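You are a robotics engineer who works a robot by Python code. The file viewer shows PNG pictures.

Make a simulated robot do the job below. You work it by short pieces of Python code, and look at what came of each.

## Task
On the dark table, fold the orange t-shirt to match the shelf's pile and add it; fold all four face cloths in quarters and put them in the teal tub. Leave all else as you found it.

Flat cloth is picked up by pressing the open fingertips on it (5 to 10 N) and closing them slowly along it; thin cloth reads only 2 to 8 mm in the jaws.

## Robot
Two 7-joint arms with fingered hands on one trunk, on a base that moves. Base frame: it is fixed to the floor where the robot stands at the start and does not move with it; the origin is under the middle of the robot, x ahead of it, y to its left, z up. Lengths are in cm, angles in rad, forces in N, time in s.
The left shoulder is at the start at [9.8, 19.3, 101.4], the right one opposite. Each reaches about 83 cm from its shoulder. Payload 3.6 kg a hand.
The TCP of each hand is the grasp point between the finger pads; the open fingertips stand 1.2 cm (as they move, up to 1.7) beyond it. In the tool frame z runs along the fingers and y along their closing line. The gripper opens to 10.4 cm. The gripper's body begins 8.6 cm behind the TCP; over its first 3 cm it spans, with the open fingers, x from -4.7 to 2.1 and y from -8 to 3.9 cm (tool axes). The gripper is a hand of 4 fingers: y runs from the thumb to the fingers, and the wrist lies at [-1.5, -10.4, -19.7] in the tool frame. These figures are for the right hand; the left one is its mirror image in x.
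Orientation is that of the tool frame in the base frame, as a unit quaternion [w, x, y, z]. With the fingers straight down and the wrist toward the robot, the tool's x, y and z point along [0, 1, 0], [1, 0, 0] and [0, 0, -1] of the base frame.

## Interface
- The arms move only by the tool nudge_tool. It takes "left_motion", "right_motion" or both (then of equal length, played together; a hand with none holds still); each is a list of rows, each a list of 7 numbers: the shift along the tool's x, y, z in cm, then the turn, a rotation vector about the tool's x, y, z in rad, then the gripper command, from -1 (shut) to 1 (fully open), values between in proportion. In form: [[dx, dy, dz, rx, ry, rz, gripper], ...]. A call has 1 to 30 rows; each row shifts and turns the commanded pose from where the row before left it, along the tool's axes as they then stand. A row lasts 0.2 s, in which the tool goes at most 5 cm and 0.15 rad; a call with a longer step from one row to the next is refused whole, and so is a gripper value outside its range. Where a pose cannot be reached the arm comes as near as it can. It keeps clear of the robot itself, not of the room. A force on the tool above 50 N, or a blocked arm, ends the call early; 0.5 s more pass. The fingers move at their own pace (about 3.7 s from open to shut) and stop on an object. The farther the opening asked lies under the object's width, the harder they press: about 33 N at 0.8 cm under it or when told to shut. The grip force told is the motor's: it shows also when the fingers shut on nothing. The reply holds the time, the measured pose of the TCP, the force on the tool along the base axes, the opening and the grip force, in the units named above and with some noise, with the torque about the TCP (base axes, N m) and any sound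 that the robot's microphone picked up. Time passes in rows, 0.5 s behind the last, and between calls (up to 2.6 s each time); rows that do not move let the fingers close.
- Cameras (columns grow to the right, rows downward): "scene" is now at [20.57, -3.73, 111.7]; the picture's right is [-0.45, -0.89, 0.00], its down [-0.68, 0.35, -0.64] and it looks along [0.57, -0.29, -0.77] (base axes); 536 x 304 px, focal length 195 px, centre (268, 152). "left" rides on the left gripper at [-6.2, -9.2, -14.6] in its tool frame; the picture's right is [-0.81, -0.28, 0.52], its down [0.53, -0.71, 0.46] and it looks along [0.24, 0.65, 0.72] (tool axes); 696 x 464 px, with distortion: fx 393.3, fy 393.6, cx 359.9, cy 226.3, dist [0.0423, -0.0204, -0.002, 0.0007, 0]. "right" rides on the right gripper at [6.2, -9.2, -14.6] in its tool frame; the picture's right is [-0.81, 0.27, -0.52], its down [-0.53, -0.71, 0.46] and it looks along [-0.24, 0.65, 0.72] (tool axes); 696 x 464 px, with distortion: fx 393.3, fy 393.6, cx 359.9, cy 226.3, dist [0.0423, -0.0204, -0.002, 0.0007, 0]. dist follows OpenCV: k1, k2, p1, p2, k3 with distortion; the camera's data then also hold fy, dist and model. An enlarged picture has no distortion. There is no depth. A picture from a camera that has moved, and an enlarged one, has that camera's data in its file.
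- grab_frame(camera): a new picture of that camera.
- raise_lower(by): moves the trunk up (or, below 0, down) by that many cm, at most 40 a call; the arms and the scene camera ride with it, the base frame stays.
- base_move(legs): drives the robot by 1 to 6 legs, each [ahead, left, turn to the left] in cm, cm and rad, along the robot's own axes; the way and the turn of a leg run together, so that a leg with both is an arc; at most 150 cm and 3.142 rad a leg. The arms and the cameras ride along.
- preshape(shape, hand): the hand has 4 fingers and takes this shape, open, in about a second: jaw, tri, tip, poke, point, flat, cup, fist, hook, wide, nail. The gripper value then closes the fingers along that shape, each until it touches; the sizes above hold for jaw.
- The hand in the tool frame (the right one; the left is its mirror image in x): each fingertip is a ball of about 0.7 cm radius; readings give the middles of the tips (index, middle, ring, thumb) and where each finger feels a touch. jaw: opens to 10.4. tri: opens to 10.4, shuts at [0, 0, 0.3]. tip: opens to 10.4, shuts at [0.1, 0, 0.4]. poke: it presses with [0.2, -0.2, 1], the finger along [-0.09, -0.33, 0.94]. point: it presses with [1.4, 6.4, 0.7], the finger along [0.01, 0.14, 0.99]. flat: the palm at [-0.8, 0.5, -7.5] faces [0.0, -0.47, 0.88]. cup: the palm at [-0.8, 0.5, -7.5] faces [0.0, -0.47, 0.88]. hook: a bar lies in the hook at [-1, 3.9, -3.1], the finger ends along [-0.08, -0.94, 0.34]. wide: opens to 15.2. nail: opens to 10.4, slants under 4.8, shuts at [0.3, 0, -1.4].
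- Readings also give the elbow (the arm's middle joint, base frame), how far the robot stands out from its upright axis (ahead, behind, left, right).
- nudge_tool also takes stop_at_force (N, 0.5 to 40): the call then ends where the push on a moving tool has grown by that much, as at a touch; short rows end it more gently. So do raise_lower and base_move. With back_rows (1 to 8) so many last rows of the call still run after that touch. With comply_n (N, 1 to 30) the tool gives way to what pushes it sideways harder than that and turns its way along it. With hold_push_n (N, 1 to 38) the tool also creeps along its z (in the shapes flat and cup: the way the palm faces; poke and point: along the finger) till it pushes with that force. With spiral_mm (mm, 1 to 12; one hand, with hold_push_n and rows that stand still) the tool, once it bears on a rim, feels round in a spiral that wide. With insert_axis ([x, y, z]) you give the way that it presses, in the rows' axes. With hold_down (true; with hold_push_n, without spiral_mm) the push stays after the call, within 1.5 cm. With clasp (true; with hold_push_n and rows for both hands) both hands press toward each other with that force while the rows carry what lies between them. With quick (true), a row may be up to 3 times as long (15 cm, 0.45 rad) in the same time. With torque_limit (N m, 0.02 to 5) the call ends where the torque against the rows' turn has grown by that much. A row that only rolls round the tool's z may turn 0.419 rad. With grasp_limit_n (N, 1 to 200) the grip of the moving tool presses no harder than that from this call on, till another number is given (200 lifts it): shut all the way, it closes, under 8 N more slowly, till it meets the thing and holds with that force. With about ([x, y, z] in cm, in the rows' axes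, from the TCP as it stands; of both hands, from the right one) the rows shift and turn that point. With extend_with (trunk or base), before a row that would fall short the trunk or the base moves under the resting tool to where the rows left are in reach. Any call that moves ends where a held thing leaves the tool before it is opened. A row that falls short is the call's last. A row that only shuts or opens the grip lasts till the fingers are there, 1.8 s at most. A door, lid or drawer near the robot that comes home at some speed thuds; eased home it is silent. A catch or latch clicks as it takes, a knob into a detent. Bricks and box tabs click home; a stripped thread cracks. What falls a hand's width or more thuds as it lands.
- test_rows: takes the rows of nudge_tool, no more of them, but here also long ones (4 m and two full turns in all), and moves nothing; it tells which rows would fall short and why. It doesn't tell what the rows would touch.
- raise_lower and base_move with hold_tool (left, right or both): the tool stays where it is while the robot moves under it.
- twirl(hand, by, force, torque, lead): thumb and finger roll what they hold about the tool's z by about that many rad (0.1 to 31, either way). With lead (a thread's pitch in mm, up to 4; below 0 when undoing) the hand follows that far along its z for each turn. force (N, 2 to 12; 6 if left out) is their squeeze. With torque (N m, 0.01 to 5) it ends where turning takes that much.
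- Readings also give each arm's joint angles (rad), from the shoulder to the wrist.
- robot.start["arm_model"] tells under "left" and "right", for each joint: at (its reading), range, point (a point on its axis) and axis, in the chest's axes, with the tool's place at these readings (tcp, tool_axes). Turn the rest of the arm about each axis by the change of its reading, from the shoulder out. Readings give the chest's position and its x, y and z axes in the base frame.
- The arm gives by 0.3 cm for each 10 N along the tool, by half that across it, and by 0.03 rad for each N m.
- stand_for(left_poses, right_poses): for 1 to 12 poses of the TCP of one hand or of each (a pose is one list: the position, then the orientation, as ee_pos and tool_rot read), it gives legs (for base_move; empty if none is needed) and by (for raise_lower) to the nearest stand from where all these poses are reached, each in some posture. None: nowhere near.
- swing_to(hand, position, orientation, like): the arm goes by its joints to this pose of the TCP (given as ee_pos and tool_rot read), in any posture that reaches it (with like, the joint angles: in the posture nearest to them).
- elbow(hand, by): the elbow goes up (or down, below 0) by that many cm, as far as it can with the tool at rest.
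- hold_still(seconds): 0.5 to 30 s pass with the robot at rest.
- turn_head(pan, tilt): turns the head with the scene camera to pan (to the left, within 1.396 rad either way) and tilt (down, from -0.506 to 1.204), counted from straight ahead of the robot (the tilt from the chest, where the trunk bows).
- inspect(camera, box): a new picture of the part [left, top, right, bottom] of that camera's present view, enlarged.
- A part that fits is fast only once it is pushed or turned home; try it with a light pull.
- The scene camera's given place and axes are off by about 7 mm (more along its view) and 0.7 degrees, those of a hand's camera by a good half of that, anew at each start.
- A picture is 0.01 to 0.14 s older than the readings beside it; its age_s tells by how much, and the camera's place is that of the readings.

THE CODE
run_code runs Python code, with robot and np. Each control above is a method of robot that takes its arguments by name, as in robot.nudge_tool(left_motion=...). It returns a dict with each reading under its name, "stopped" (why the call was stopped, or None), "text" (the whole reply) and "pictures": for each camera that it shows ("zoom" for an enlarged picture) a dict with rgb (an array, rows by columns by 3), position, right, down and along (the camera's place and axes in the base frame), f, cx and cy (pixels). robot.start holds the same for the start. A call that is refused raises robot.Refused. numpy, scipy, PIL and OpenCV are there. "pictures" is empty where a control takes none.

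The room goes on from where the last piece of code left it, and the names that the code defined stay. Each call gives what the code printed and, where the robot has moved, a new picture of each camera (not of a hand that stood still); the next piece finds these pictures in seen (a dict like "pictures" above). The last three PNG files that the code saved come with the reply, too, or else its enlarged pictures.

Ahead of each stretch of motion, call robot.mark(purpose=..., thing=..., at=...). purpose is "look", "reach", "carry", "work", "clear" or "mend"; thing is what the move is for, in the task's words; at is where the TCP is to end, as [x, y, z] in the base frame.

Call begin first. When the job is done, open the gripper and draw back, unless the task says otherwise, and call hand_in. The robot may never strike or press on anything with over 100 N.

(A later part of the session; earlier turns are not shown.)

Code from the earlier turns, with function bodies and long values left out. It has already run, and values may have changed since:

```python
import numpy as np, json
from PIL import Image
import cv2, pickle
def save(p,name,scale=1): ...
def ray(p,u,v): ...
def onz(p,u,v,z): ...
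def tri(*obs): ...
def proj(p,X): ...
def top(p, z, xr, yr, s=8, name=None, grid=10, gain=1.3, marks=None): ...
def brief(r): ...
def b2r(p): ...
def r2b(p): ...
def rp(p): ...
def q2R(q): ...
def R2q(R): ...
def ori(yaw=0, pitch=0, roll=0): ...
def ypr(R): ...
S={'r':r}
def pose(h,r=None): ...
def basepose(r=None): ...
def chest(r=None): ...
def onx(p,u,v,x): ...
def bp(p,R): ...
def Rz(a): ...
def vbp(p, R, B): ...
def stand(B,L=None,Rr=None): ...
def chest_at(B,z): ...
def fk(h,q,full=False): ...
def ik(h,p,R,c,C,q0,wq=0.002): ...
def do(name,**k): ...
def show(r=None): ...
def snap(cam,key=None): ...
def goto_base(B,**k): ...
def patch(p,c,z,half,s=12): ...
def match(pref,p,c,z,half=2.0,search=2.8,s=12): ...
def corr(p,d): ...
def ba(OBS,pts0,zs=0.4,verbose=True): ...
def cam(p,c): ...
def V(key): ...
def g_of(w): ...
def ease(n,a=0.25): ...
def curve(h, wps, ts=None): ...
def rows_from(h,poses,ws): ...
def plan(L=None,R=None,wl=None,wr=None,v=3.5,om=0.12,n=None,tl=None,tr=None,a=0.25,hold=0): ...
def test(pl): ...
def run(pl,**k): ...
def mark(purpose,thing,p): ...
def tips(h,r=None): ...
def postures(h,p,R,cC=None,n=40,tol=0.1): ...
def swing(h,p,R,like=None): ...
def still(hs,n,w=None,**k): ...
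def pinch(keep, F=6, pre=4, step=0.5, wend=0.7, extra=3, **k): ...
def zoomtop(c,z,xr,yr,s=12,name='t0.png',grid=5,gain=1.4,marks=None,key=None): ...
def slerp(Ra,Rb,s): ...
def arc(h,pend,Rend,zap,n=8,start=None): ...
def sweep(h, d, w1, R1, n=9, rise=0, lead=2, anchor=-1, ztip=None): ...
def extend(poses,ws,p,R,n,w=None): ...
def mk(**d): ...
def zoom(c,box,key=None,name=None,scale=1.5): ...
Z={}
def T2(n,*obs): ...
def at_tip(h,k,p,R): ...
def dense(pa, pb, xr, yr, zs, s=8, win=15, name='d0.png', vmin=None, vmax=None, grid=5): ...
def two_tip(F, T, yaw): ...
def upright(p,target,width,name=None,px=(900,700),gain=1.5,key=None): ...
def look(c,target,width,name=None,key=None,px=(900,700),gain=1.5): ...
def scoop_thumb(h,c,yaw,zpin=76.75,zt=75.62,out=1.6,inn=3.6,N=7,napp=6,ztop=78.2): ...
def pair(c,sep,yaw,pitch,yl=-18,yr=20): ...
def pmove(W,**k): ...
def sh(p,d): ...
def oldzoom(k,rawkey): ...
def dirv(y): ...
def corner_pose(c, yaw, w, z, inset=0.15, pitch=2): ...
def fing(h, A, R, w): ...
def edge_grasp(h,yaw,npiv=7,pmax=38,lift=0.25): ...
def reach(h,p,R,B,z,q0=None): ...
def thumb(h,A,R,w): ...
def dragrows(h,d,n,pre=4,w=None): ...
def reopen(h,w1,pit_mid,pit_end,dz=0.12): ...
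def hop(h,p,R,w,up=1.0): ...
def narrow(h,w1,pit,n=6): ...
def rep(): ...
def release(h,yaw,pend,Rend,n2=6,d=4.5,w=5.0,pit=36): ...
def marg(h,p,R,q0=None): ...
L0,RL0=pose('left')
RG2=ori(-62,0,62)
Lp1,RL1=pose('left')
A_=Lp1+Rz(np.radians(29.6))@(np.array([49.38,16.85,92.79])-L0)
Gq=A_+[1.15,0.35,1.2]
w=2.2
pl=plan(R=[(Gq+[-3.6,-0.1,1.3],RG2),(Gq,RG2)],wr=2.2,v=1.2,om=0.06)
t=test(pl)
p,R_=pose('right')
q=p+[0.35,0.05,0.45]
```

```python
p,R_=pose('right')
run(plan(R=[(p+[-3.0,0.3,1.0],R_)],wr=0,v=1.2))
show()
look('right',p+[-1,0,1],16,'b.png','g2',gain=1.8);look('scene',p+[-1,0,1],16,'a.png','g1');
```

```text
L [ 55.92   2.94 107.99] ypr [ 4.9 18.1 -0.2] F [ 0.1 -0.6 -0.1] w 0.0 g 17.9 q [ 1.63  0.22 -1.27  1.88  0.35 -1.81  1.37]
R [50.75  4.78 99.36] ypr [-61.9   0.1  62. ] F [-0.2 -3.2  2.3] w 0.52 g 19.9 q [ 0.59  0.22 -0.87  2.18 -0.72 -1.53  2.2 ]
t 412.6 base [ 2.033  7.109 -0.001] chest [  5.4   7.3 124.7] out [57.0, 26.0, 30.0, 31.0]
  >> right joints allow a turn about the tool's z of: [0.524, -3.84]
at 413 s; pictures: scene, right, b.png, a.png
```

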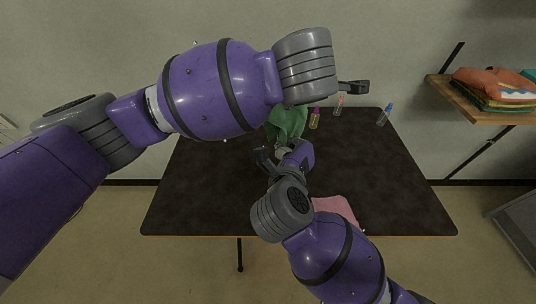

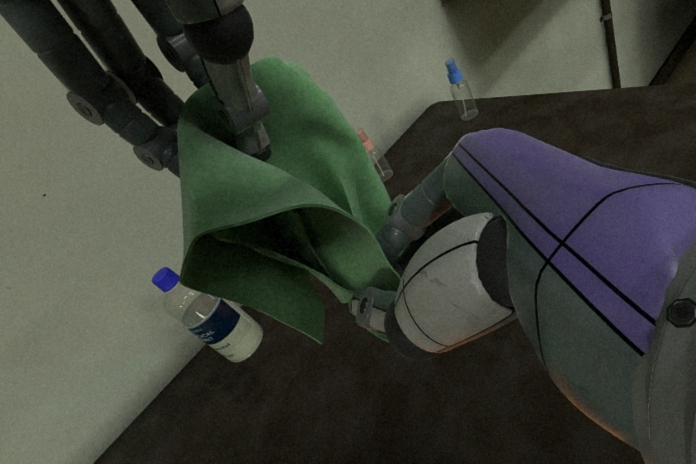

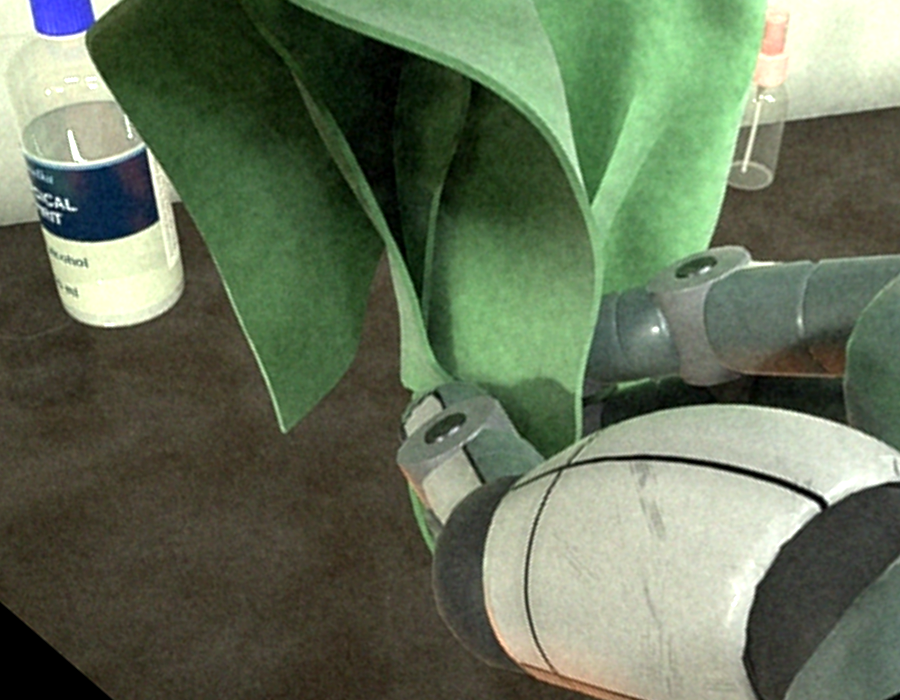

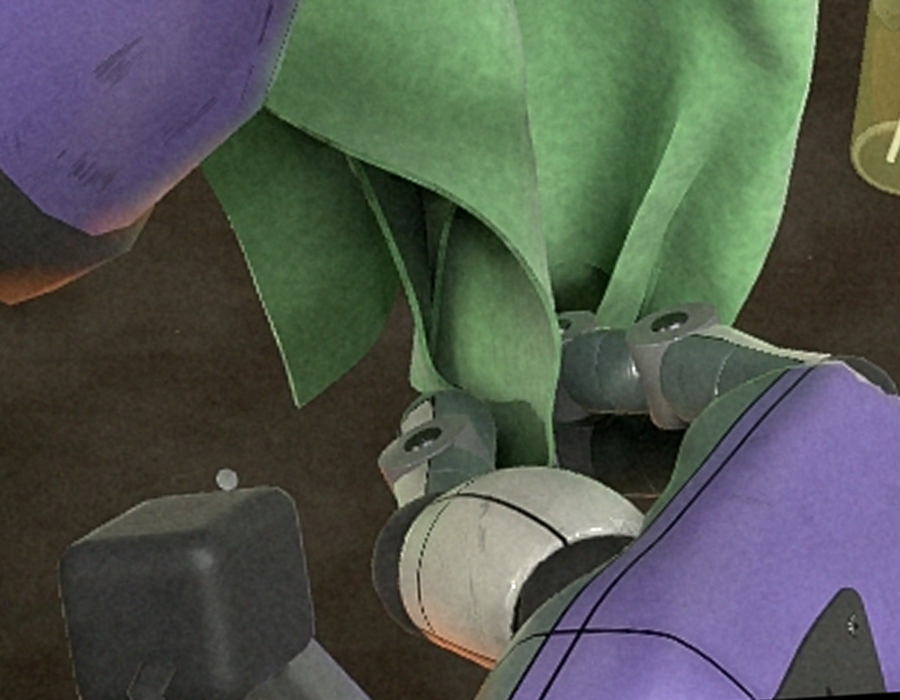

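```python
p,R_=pose('right');q=np.array([52.5,4.15,97.7])
ps=[(p+(q-p)*s,R_) for s in ease(5)]+[(q,R_)]*3
run(mk(right=(ps,[0,0,0,1.3,1.8,2.0,2.0,2.0])))
show();rep()
look('right',q,12,'b.png','g2',gain=1.8);look('scene',q,14,'a.png','g1');look('left',q+[1,0,1],14,'c.png','g3',gain=1.6)
```

```text
L [ 55.92   2.94 108.  ] ypr [ 4.9 18.1 -0.2] F [ 0.3 -0.5 -0.3] w 0.0 g 17.9 q [ 1.63  0.22 -1.27  1.88  0.35 -1.81  1.37]
R [52.49  4.1  97.73] ypr [-61.9   0.1  62. ] F [-0.7 -3.4  2.3] w 1.77 g 0.2 q [ 0.6   0.23 -0.84  2.11 -0.69 -1.46  2.24]
t 414.9 base [ 2.033  7.109 -0.001] chest [  5.4   7.3 124.7] out [57.0, 26.0, 30.0, 31.0]
  >> left_mean force: [-0.11, -0.69, -0.16]
  >> right_mean force: [-1.75, -2.89, 2.29]
  >> right joints allow a turn about the tool's z of: [1.222, -3.84]
['left_ft_torque: [0.08, -0.01, 0.04]', 'right_ft_torque: [0.28, 0.23, 0.51]']
[[56.55, 2.67, 107.68], [56.43, 4.31, 107.81], [55.23, 2.95, 107.35]] [[53.87, 2.95, 98.03], [53.19, 2.56, 96.64], [51.84, 5.81, 97.58]]
at 416 s; pictures: scene, right, b.png, a.png, c.png
```

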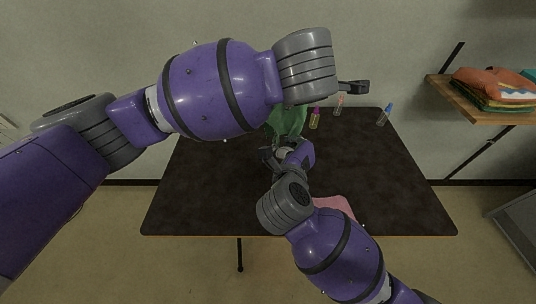

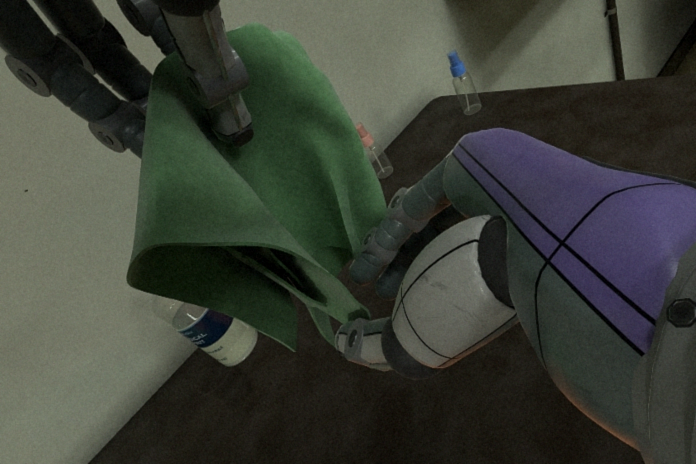

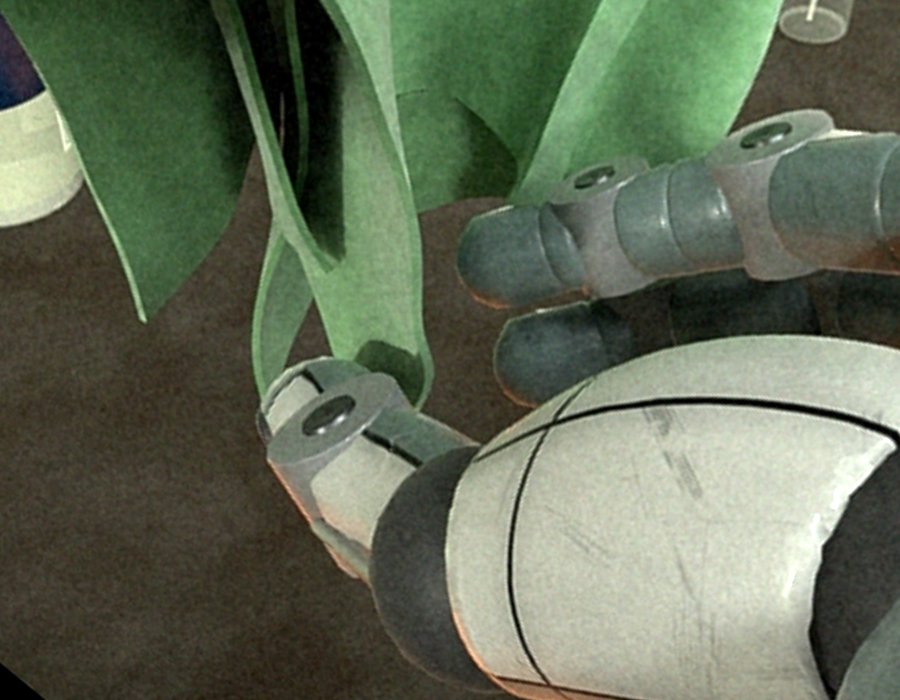

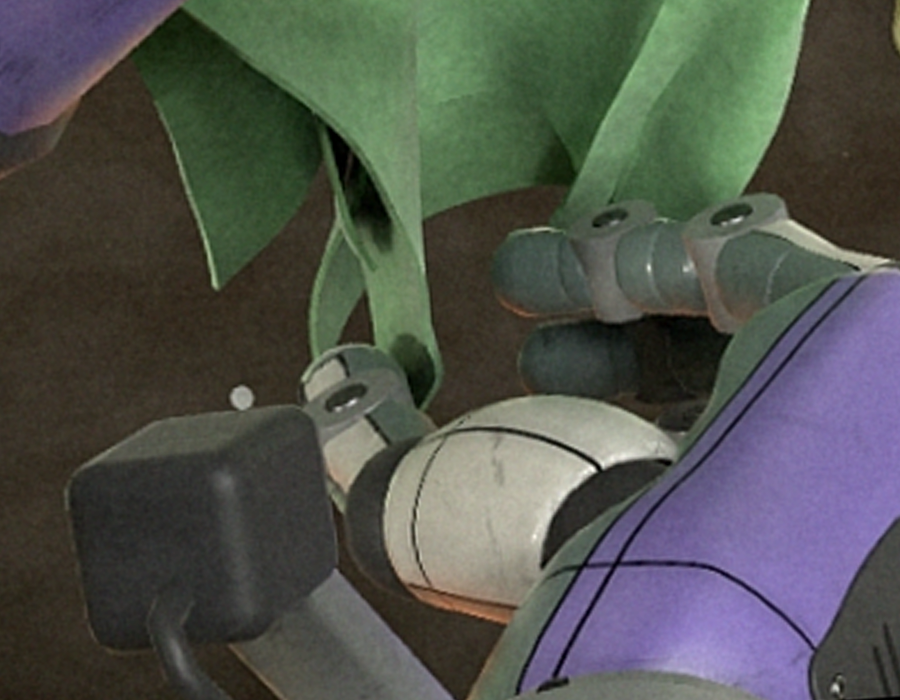

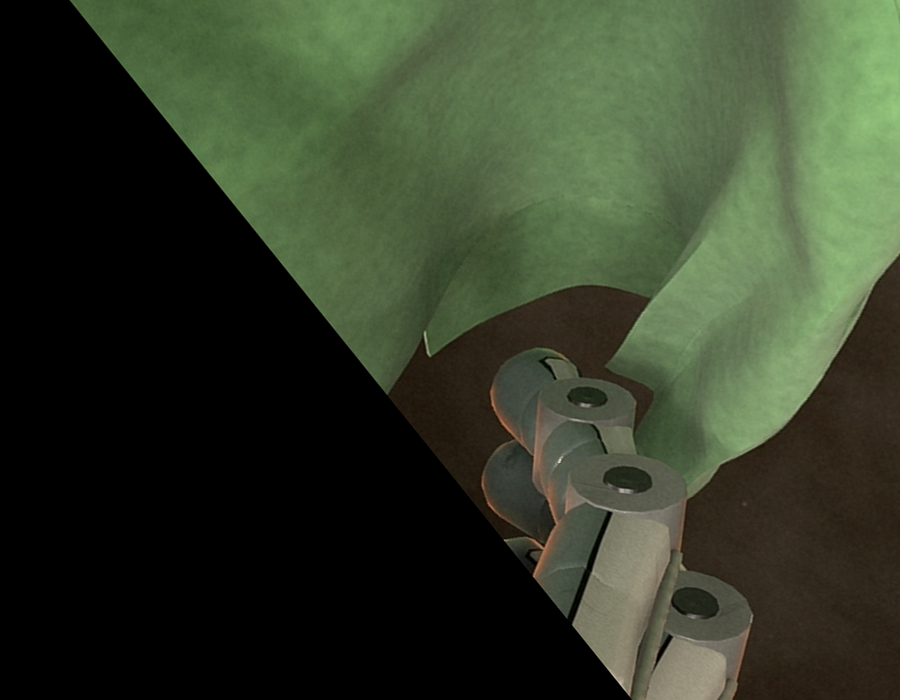

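```python
p,R_=pose('right');q=np.array([52.85,4.3,97.85])
run(mk(right=([(p+(q-p)*0.6,R_),(q,R_),(q,R_),(q,R_),(q,R_)],[1.6,1.2,0,0,0])),grasp_limit_n=20)
if S['r']['right_grip_force']<12: still(['right'],3,w=0,grasp_limit_n=20)
run(plan(R=[(q+[-3.0,0.0,1.0],R_)],wr=0,v=1.2))
show()
look('right',q+[-1.5,0,1],14,'b.png','g2',gain=1.8);look('scene',q+[-1,0,1],16,'a.png','g1');
```

```text
L [ 55.91   2.93 107.98] ypr [ 4.9 18.1 -0.2] F [-0.  -0.8 -0.4] w 0.0 g 18.1 q [ 1.63  0.23 -1.27  1.88  0.35 -1.81  1.37]
R [49.84  4.3  98.85] ypr [-61.8   0.1  62. ] F [-0.1 -3.3  2.4] w 0.0 g 20.0 q [ 0.56  0.24 -0.87  2.2  -0.73 -1.53  2.21]
t 419.2 base [ 2.033  7.109 -0.001] chest [  5.4   7.3 124.7] out [57.0, 26.0, 30.0, 32.0]
  >> right joints allow a turn about the tool's z of: [0.698, -3.84]
at 419 s; pictures: scene, right, b.png, a.png
```

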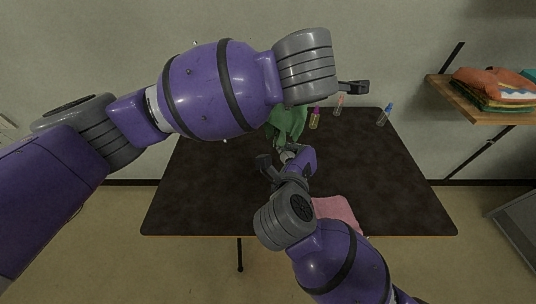

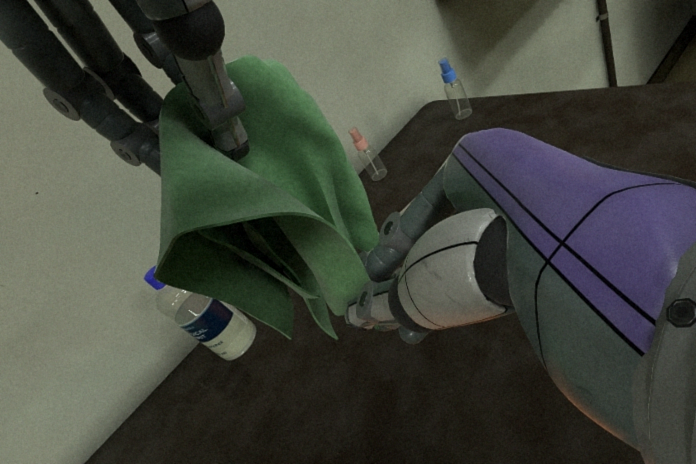

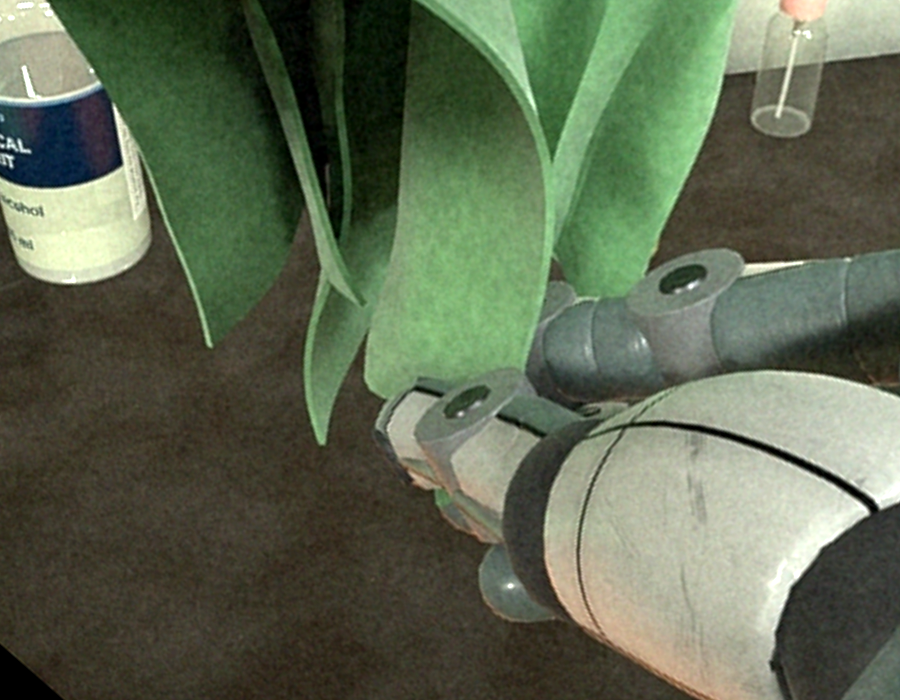

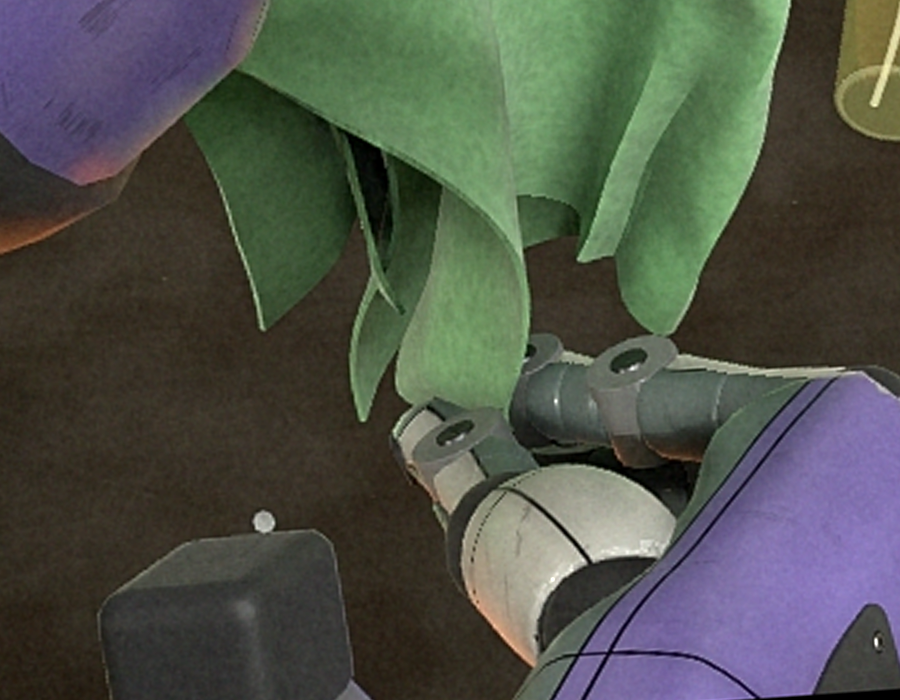

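```python
p,R_=pose('left')
mark('mend','green face cloth',(54,2,113))
ps=[(p,R_)]*5+[(p+[0,0.3,0.6],R_),(p+[0,1,1.8],R_),(p+[-0.5,3,3.2],R_)]
ws=[1.3,2,2.6,3.2,3.8,4.2,4.2,4.2]
run(mk(left=(ps,ws)))
RL=ori(20,5,-55)
pr,Rr=pose('right')
pl=plan(L=[(np.array([53,17,111]),ori(8,14,-12)),(np.array([50,22,104]),ori(15,8,-38)),(np.array([49,19.5,96]),RL)],tl=[0.3,0.65,1],
        R=[(pr+[0.5,-1,1.5],slerp(Rr,ori(10,35,0),0.08)),(np.array([52,1,106]),slerp(Rr,ori(10,35,0),0.55)),(np.array([54,1,113.5]),ori(10,35,0))],tr=[0.22,0.62,1],wl=3.5,wr=0,v=3,om=0.11)
t=test(pl)
if 'short' not in t: run(pl)
show()
look('scene',(54,2,96),42,'a.png','g1');look('left',(54,2,94),34,'b.png','g2',gain=1.7);look('right',(54,2,97),36,'c.png','g3',gain=1.7)
```

```text
test(20 rows): every row is in reach
left fingertips at the last pose, as now bent (base frame): [[55.4, -1.1, 96.6], [55.6, -0.1, 95.2], [55.7, 1.2, 94.1], [49.9, -0.5, 95.7]]
right fingertips at the last pose, as now bent (base frame): [[51.2, -18.9, 113.3], [50.4, -20.7, 113.1], [49.8, -22.1, 113.5], [50.3, -19.5, 112.9]]
L [48.9  19.55 96.12] ypr [ 19.9   4.6 -54.9] F [ 0.1 -0.6  0.4] w 3.46 g 0.0 q [ 0.56  1.05 -0.69  2.23  0.13 -0.6   1.97]
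R [ 54.01   0.9  113.48] ypr [10.1 35.3  0.2] F [-0.8 -1.8  1.2] w 0.0 g 19.2 q [ 1.28  0.64 -0.87  2.35  0.19 -1.5   0.98]
t 428.2 base [ 2.033  7.109 -0.001] chest [  5.4   7.3 124.7] out [54.0, 26.0, 53.0, 44.0]
  >> left joints allow a turn about the tool's z of: [5.934, -2.094]
  >> right joints allow a turn about the tool's z of: [1.396, -4.363]
at 432 s; pictures: scene, right, left, a.png, b.png, c.png
```

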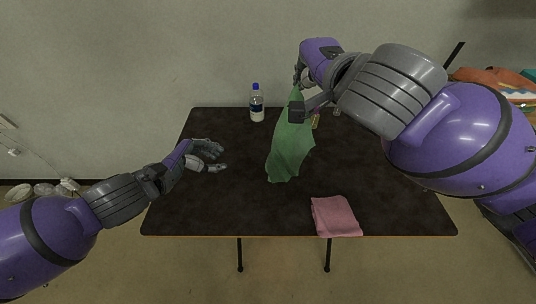

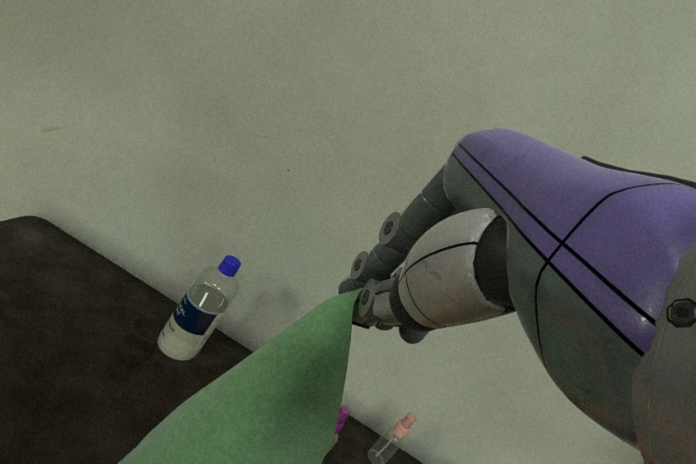

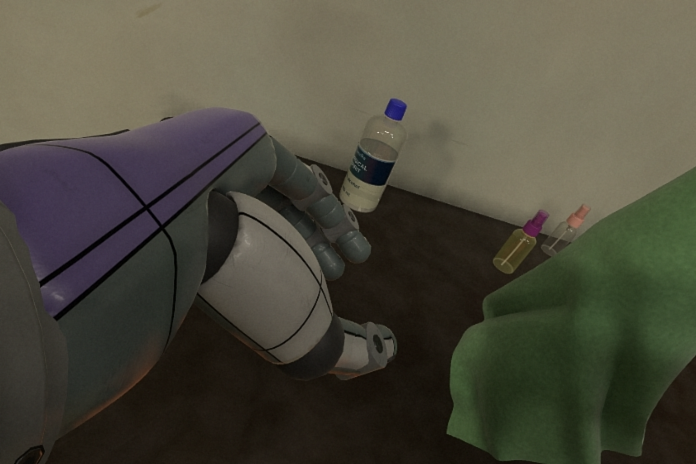

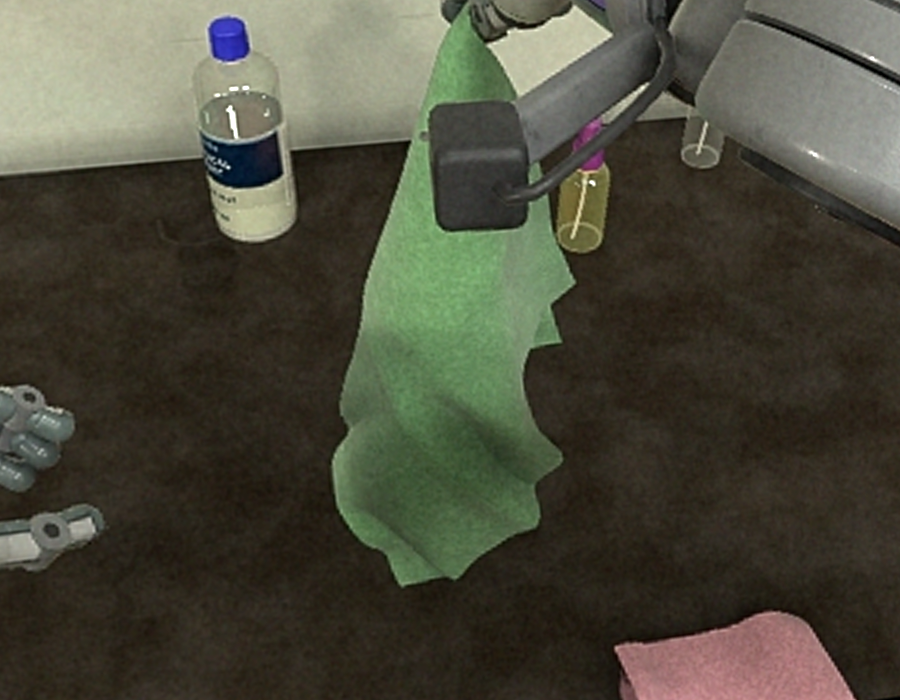

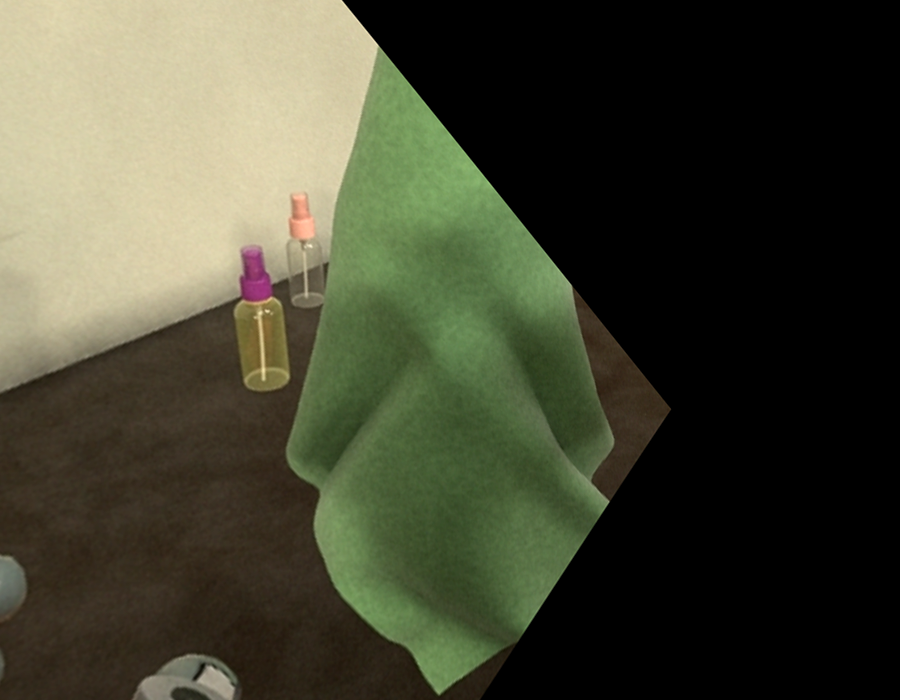

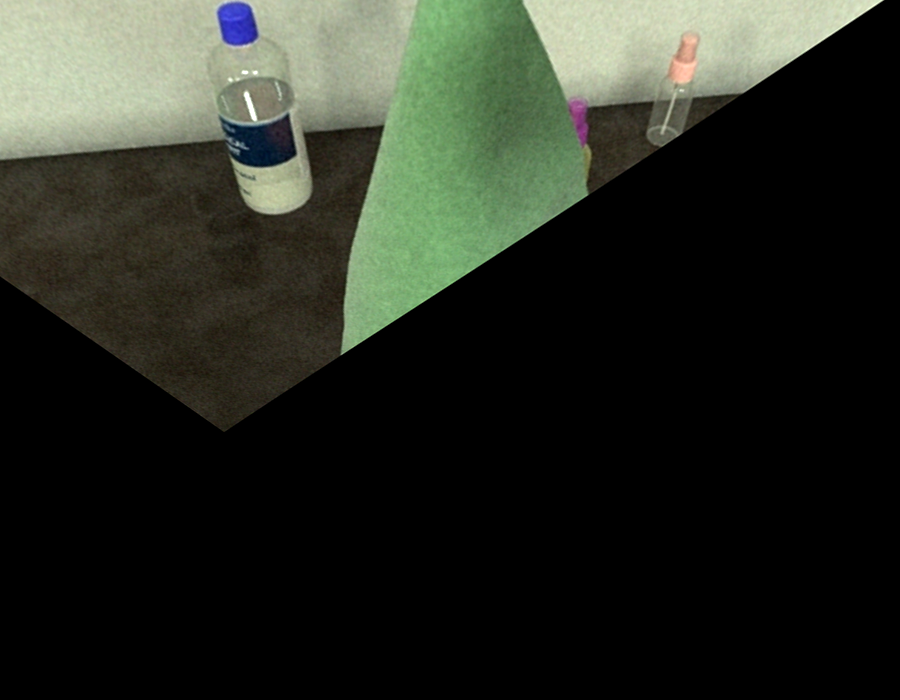

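```python
T2('bottom',('g1',403,585,1),('g2',439,694,1))
for y,pi,P_ in ((95,20,(50,6,110)),(110,20,(48,6,110)),(120,15,(46,6,109))): print(y,marg('right',P_,ori(y,pi)))
mark('mend','green face cloth',(48,5,110.5))
pl=plan(L=[(np.array([50,24,94]),ori(0,5,-55))],R=[(np.array([51,3,112.5]),ori(60,28)),(np.array([48,5,110.5]),ori(110,22))],wr=0,wl=3.5,v=3,om=0.12)
t=test(pl)
if 'short' not in t: run(pl)
show()
look('scene',(48,7,93),38,'a.png','g1');look('left',(48,7,91),30,'b.png','g2',gain=1.7);
```

```text
bottom [52.21  4.9  79.26] [0.04, 0.04]
95 ep 0.0 er 0.0 marg 0.60 q [ 1.4   0.52 -0.7   1.62  1.8  -1.41 -0.76] elbow [ 32. -26. 112.]
110 ep 0.0 er 0.0 marg 0.34 q [ 1.39  0.39 -0.61  1.5   1.83 -1.67 -0.93] elbow [ 34. -22. 111.]
120 ep 0.0 er 0.0 marg 0.25 q [ 1.44  0.37 -0.7   1.5   1.86 -1.76 -1.01] elbow [ 34. -22. 112.]
test(19 rows): every row is in reach
left fingertips at the last pose, as now bent (base frame): [[57.4, 1.8, 94.5], [57.8, 2.7, 93.1], [58.5, 3.9, 91.9], [53.0, 4.1, 93.6]]
right fingertips at the last pose, as now bent (base frame): [[45.7, -12.7, 110.2], [47.6, -13.2, 110.2], [49.1, -13.5, 110.5], [46.5, -13.5, 110.1]]
L [50.02 23.96 94.  ] ypr [  0.1   5.1 -54.8] F [ 0.3 -0.5  0.3] w 3.46 g 0.1 q [ 1.49  1.25 -1.73  1.87  0.61  0.11  1.68]
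R [ 47.98   5.03 110.48] ypr [109.7  22.1   0.4] F [ 0.7 -0.2 -0.4] w 0.0 g 20.1 q [ 1.53  0.56 -0.89  1.49  2.09 -1.48 -1.03]
t 436.1 base [ 2.033  7.109 -0.001] chest [  5.4   7.3 124.7] out [59.0, 26.0, 55.0, 42.0]
  >> left joints allow a turn about the tool's z of: [6.283, -3.316]
  >> right joints allow a turn about the tool's z of: [4.363, -1.92]
at 437 s; pictures: scene, right, left, a.png, b.png
```

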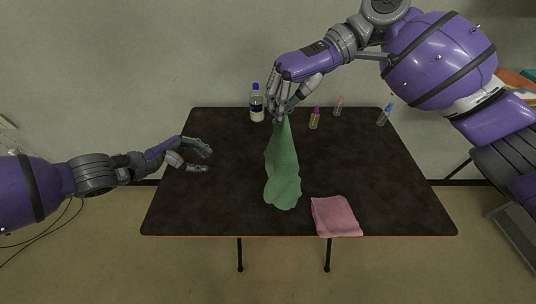

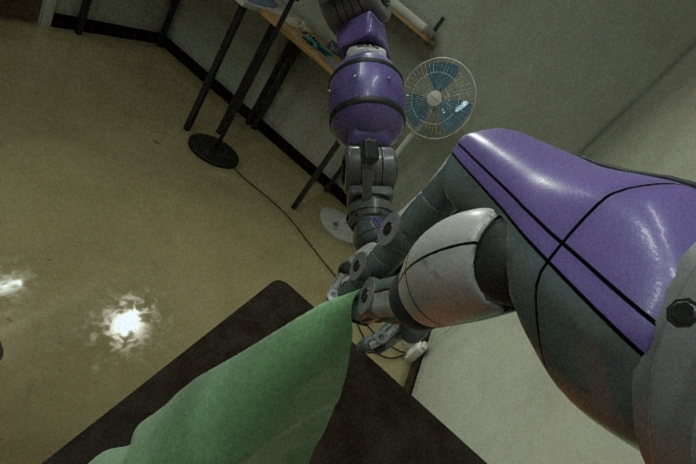

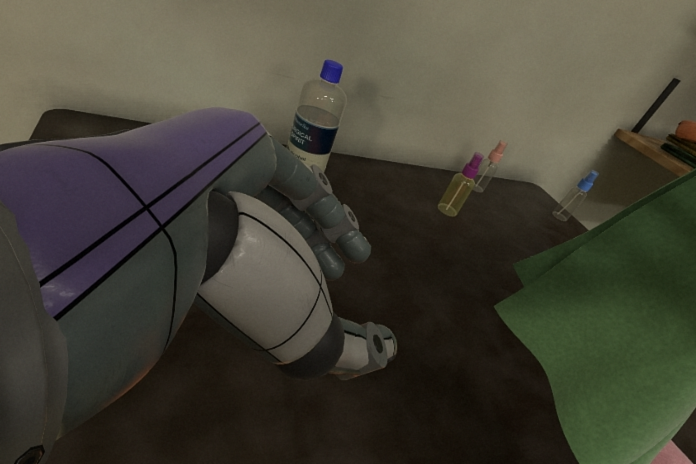

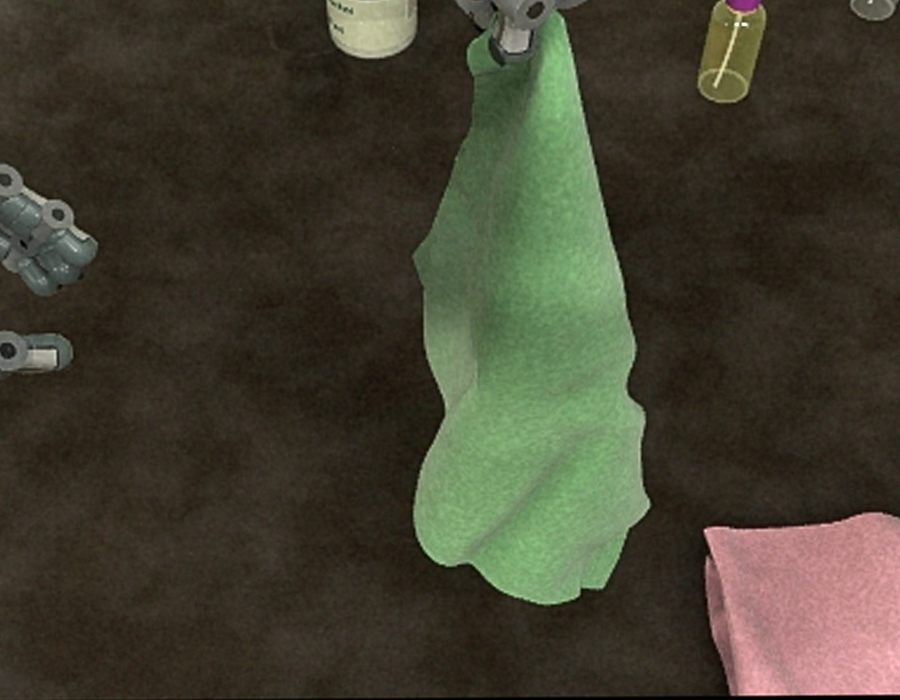

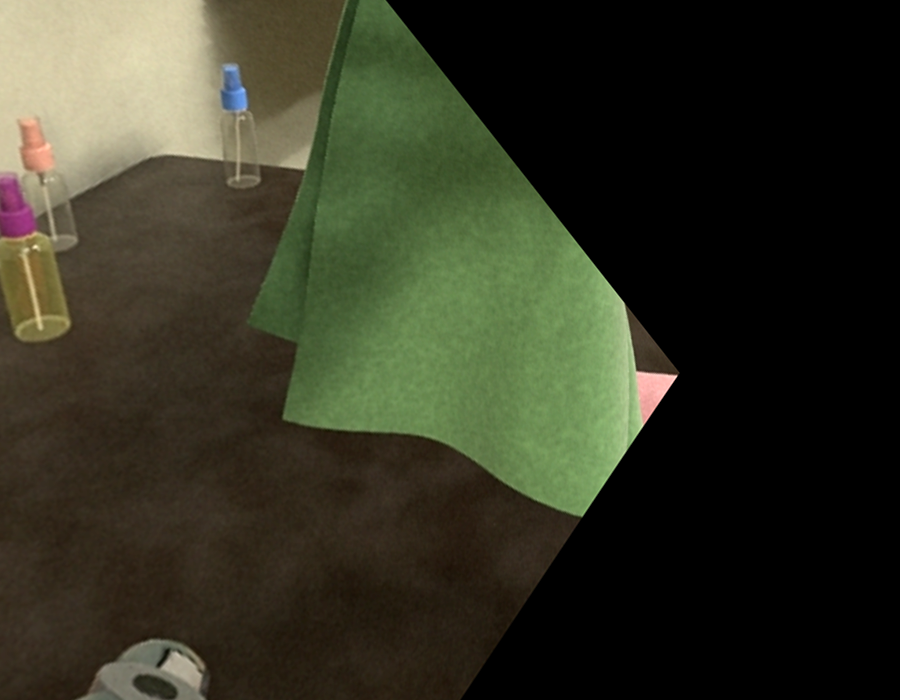

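```python
K_=T2('K',('g1',413,257,1),('g2',283,419,1))
T2('edge pt',('g1',470,130,1),('g2',320,180,1))
T2('low edge',('g1',425,350,1),('g2',430,436,1))
T2('low edge2',('g1',445,415,1),('g2',582,516,1))
o=Z['g2']['position'];print(o)
pr=pose('right')[0]
# other corner: on its ray, 23.5 cm from the grip
from numpy.linalg import norm
for zz in (87,88,89,90): X=onz(Z['g2'],248,324,zz);print(X,norm(X-pr))
print(norm(K_-pr))
```

```text
K [54.56  8.85 89.19] [1.42, 1.42]
edge pt [54.13  6.06 97.31] [1.8, 1.8]
low edge [49.21  8.33 89.21] [1.27, 1.27]
low edge2 [44.92  8.07 88.16] [2.63, 2.63]
[ 39.482  32.194 106.529]
[59.349  1.209 87.   ] 26.368534085057018
[58.332  2.795 88.   ] 24.85187752985038
[57.315  4.382 89.   ] 23.431535917574568
[56.297  5.969 90.   ] 22.12606530516731
22.609665634512176
at 437 s; pictures: none, as the robot has not moved
```

```python
im1=look('scene',(52,8,91),26,None,'g1');im2=look('left',(52,8,91),24,None,'g2',gain=1.7)
def epi(im,kto,kfrom,u,v,zs,col=(255,0,255)):
    im=np.ascontiguousarray(im)
    for z in zs:
        X=onz(Z[kfrom],u,v,z);a,b=proj(Z[kto],X);cv2.circle(im,(int(a),int(b)),2,col,-1);cv2.putText(im,'%g'%z,(int(a)+3,int(b)-3),0,0.4,col,1)
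    return im
Image.fromarray(Z['g1']['rgb']).save('a.png');Image.fromarray(Z['g2']['rgb']).save('b.png')
print(type(im1))
```

```text
<class 'dict'>
at 437 s; pictures: a.png, b.png
```

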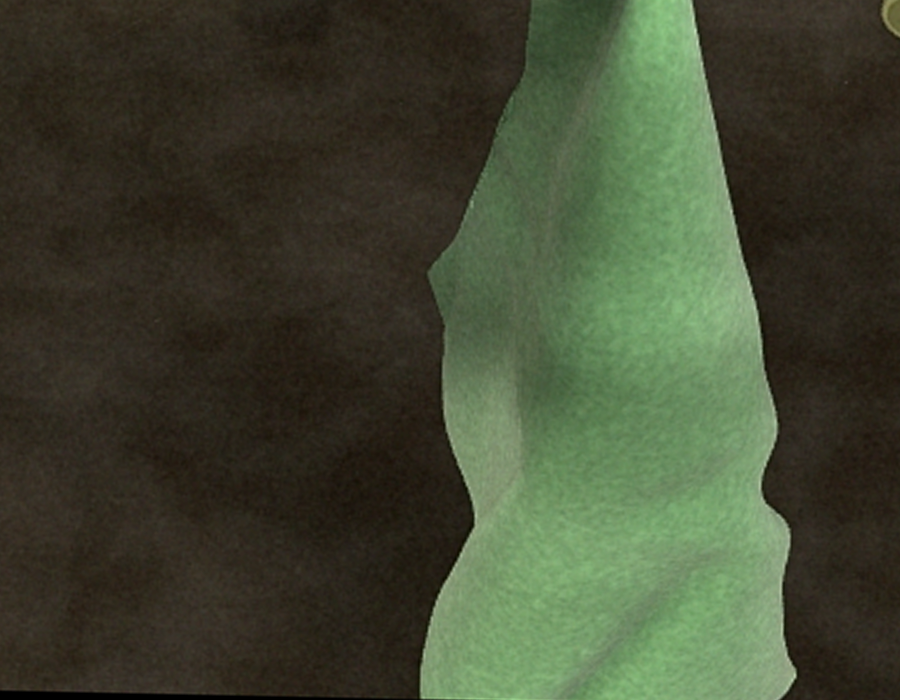

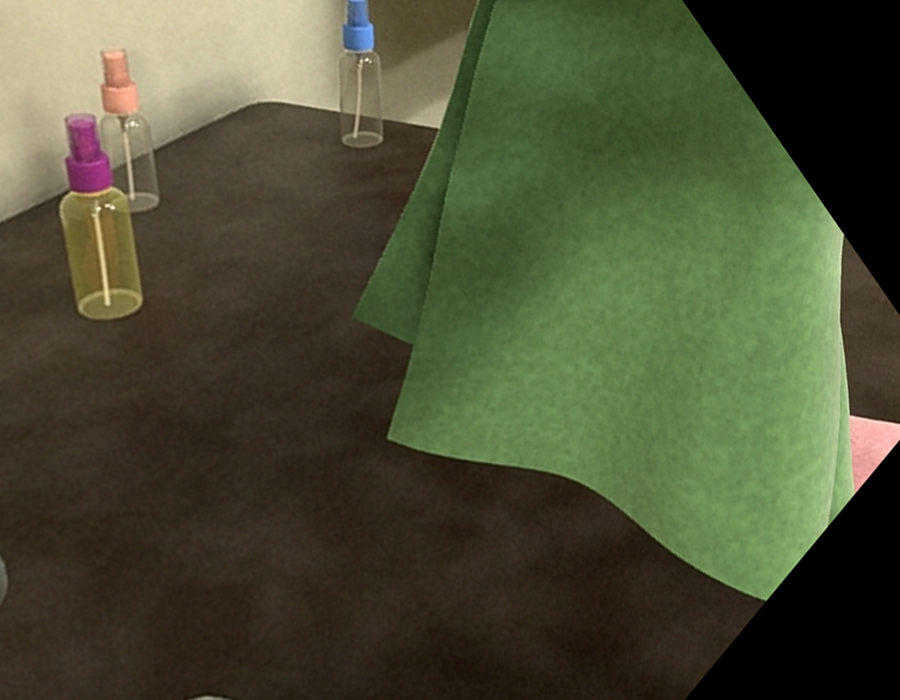

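```python
T2('near tip',('g1',427,274,1),('g2',388,439,1));T2('far tip',('g1',427,274,1),('g2',353,317,1))
for zz in (86,87,88,89): X=onz(Z['g2'],388,439,zz);print(X,norm(X-pr),proj(Z['g1'],X))
im=epi(Z['g1']['rgb'].copy(),'g1','g2',388,439,np.arange(84,94));im=epi(im,'g1','g2',353,317,np.arange(86,96),(0,255,255));im=epi(im,'g1','g2',575,478,np.arange(84,94),(255,255,0));Image.fromarray(im).save('a.png')
im=epi(Z['g2']['rgb'].copy(),'g2','g1',427,274,np.arange(84,100));Image.fromarray(im).save('b.png')
```

```text
near tip [54.52  8.89 89.21] [1.43, 1.43]
far tip [54.44  8.76 91.67] [0.11, 0.11]
[55.174  6.064 86.   ] 25.53740301248929 (array(513.536), array(370.678))
[54.41   7.337 87.   ] 24.45452266794263 (array(473.481), array(369.463))
[53.645  8.61  88.   ] 23.45841648104956 (array(431.737), array(368.196))
[52.881  9.882 89.   ] 22.560581270584994 (array(388.193), array(366.875))
at 437 s; pictures: a.png, b.png
```

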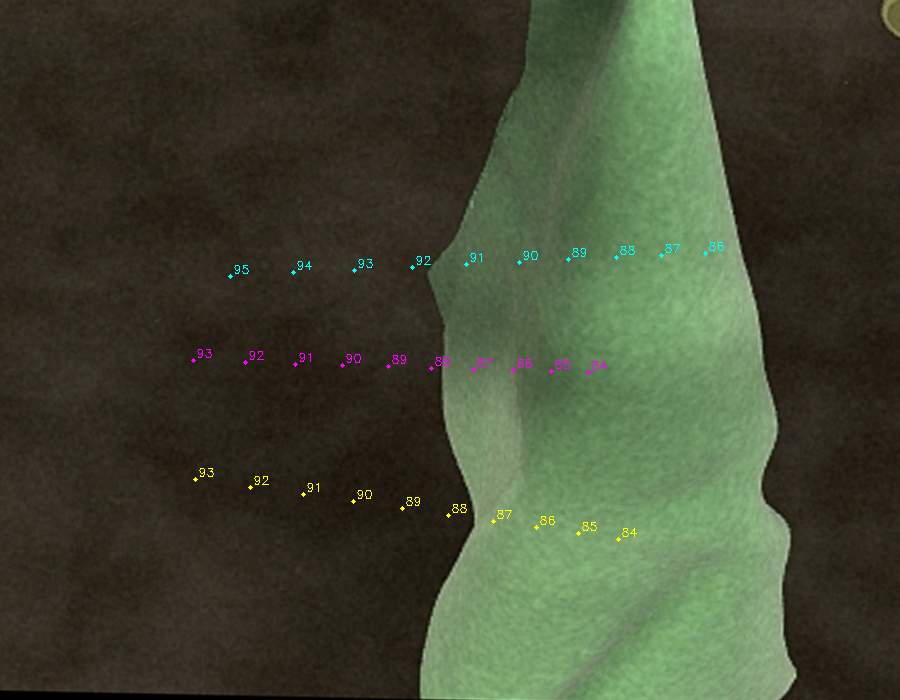

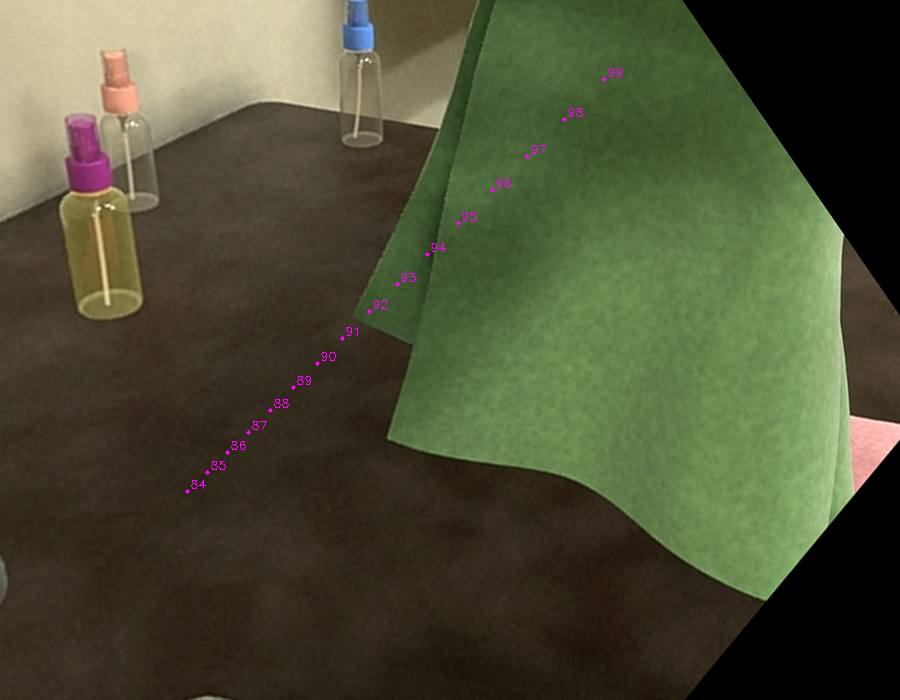

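```python
pr=pose('right')[0];K0=np.array([54.0,8.0,87.5]);Pn=np.array([46,5,111.]);Kp=Pn+Rz(np.radians(20))@(K0-pr)
RK=ori(-48,0,-50);pre=Kp+np.array([3.0,2.2,2.0])
print(Kp,marg('right',Pn,ori(130,22)));print(marg('left',pre,RK))
mark('mend','green face cloth',Kp)
pl=plan(L=[(np.array([55,19,92]),ori(-28,2,-52)),(pre,RK)],R=[(Pn,ori(130,22))],wr=0,wl=3.0,v=2,om=0.08)
t=test(pl)
if 'short' not in t: run(pl)
show()
look('scene',Kp+[0,0,1],18,'a.png','g1');look('left',Kp+[0,0,1],18,'b.png','g2',gain=1.7);
```

```text
[50.646  9.849 88.02 ] ep 0.0 er 0.0 marg 0.24 q [ 1.6   0.42 -0.91  1.31  2.17 -1.77 -1.24] elbow [ 36. -23. 116.]
ep 0.0 er 0.0 marg 0.33 q [ 1.8   0.44 -2.24  0.94  0.1   0.99  2.21] elbow [ 36.  38. 118.]
test(14 rows): every row is in reach
left fingertips at the last pose, as now bent (base frame): [[54.4, -11.6, 90.2], [55.4, -11.1, 88.9], [56.8, -10.7, 87.9], [53.2, -6.7, 89.8]]
right fingertips at the last pose, as now bent (base frame): [[43.6, -12.5, 110.8], [45.2, -12.0, 110.7], [47.1, -11.8, 111.0], [44.5, -12.7, 110.7]]
L [53.56 12.02 90.  ] ypr [-48.   0. -50.] F [ 0.2 -0.9  0.3] w 3.15 g 0.0 q [ 1.78  0.45 -2.18  0.94  0.03  0.99  2.24]
R [ 46.05   5.02 110.97] ypr [129.8  22.1   0.1] F [ 0.6  0.3 -0.3] w 0.0 g 20.3 q [ 1.59  0.42 -0.91  1.31  2.17 -1.77 -1.24]
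t 440.9 base [ 2.033  7.109 -0.001] chest [  5.4   7.3 124.7] out [62.0, 26.0, 38.0, 38.0]
  >> left joints allow a turn about the tool's z of: [0.349, -0.698]
  >> right joints allow a turn about the tool's z of: [4.712, -1.396]
at 441 s; pictures: scene, right, left, a.png, b.png
```

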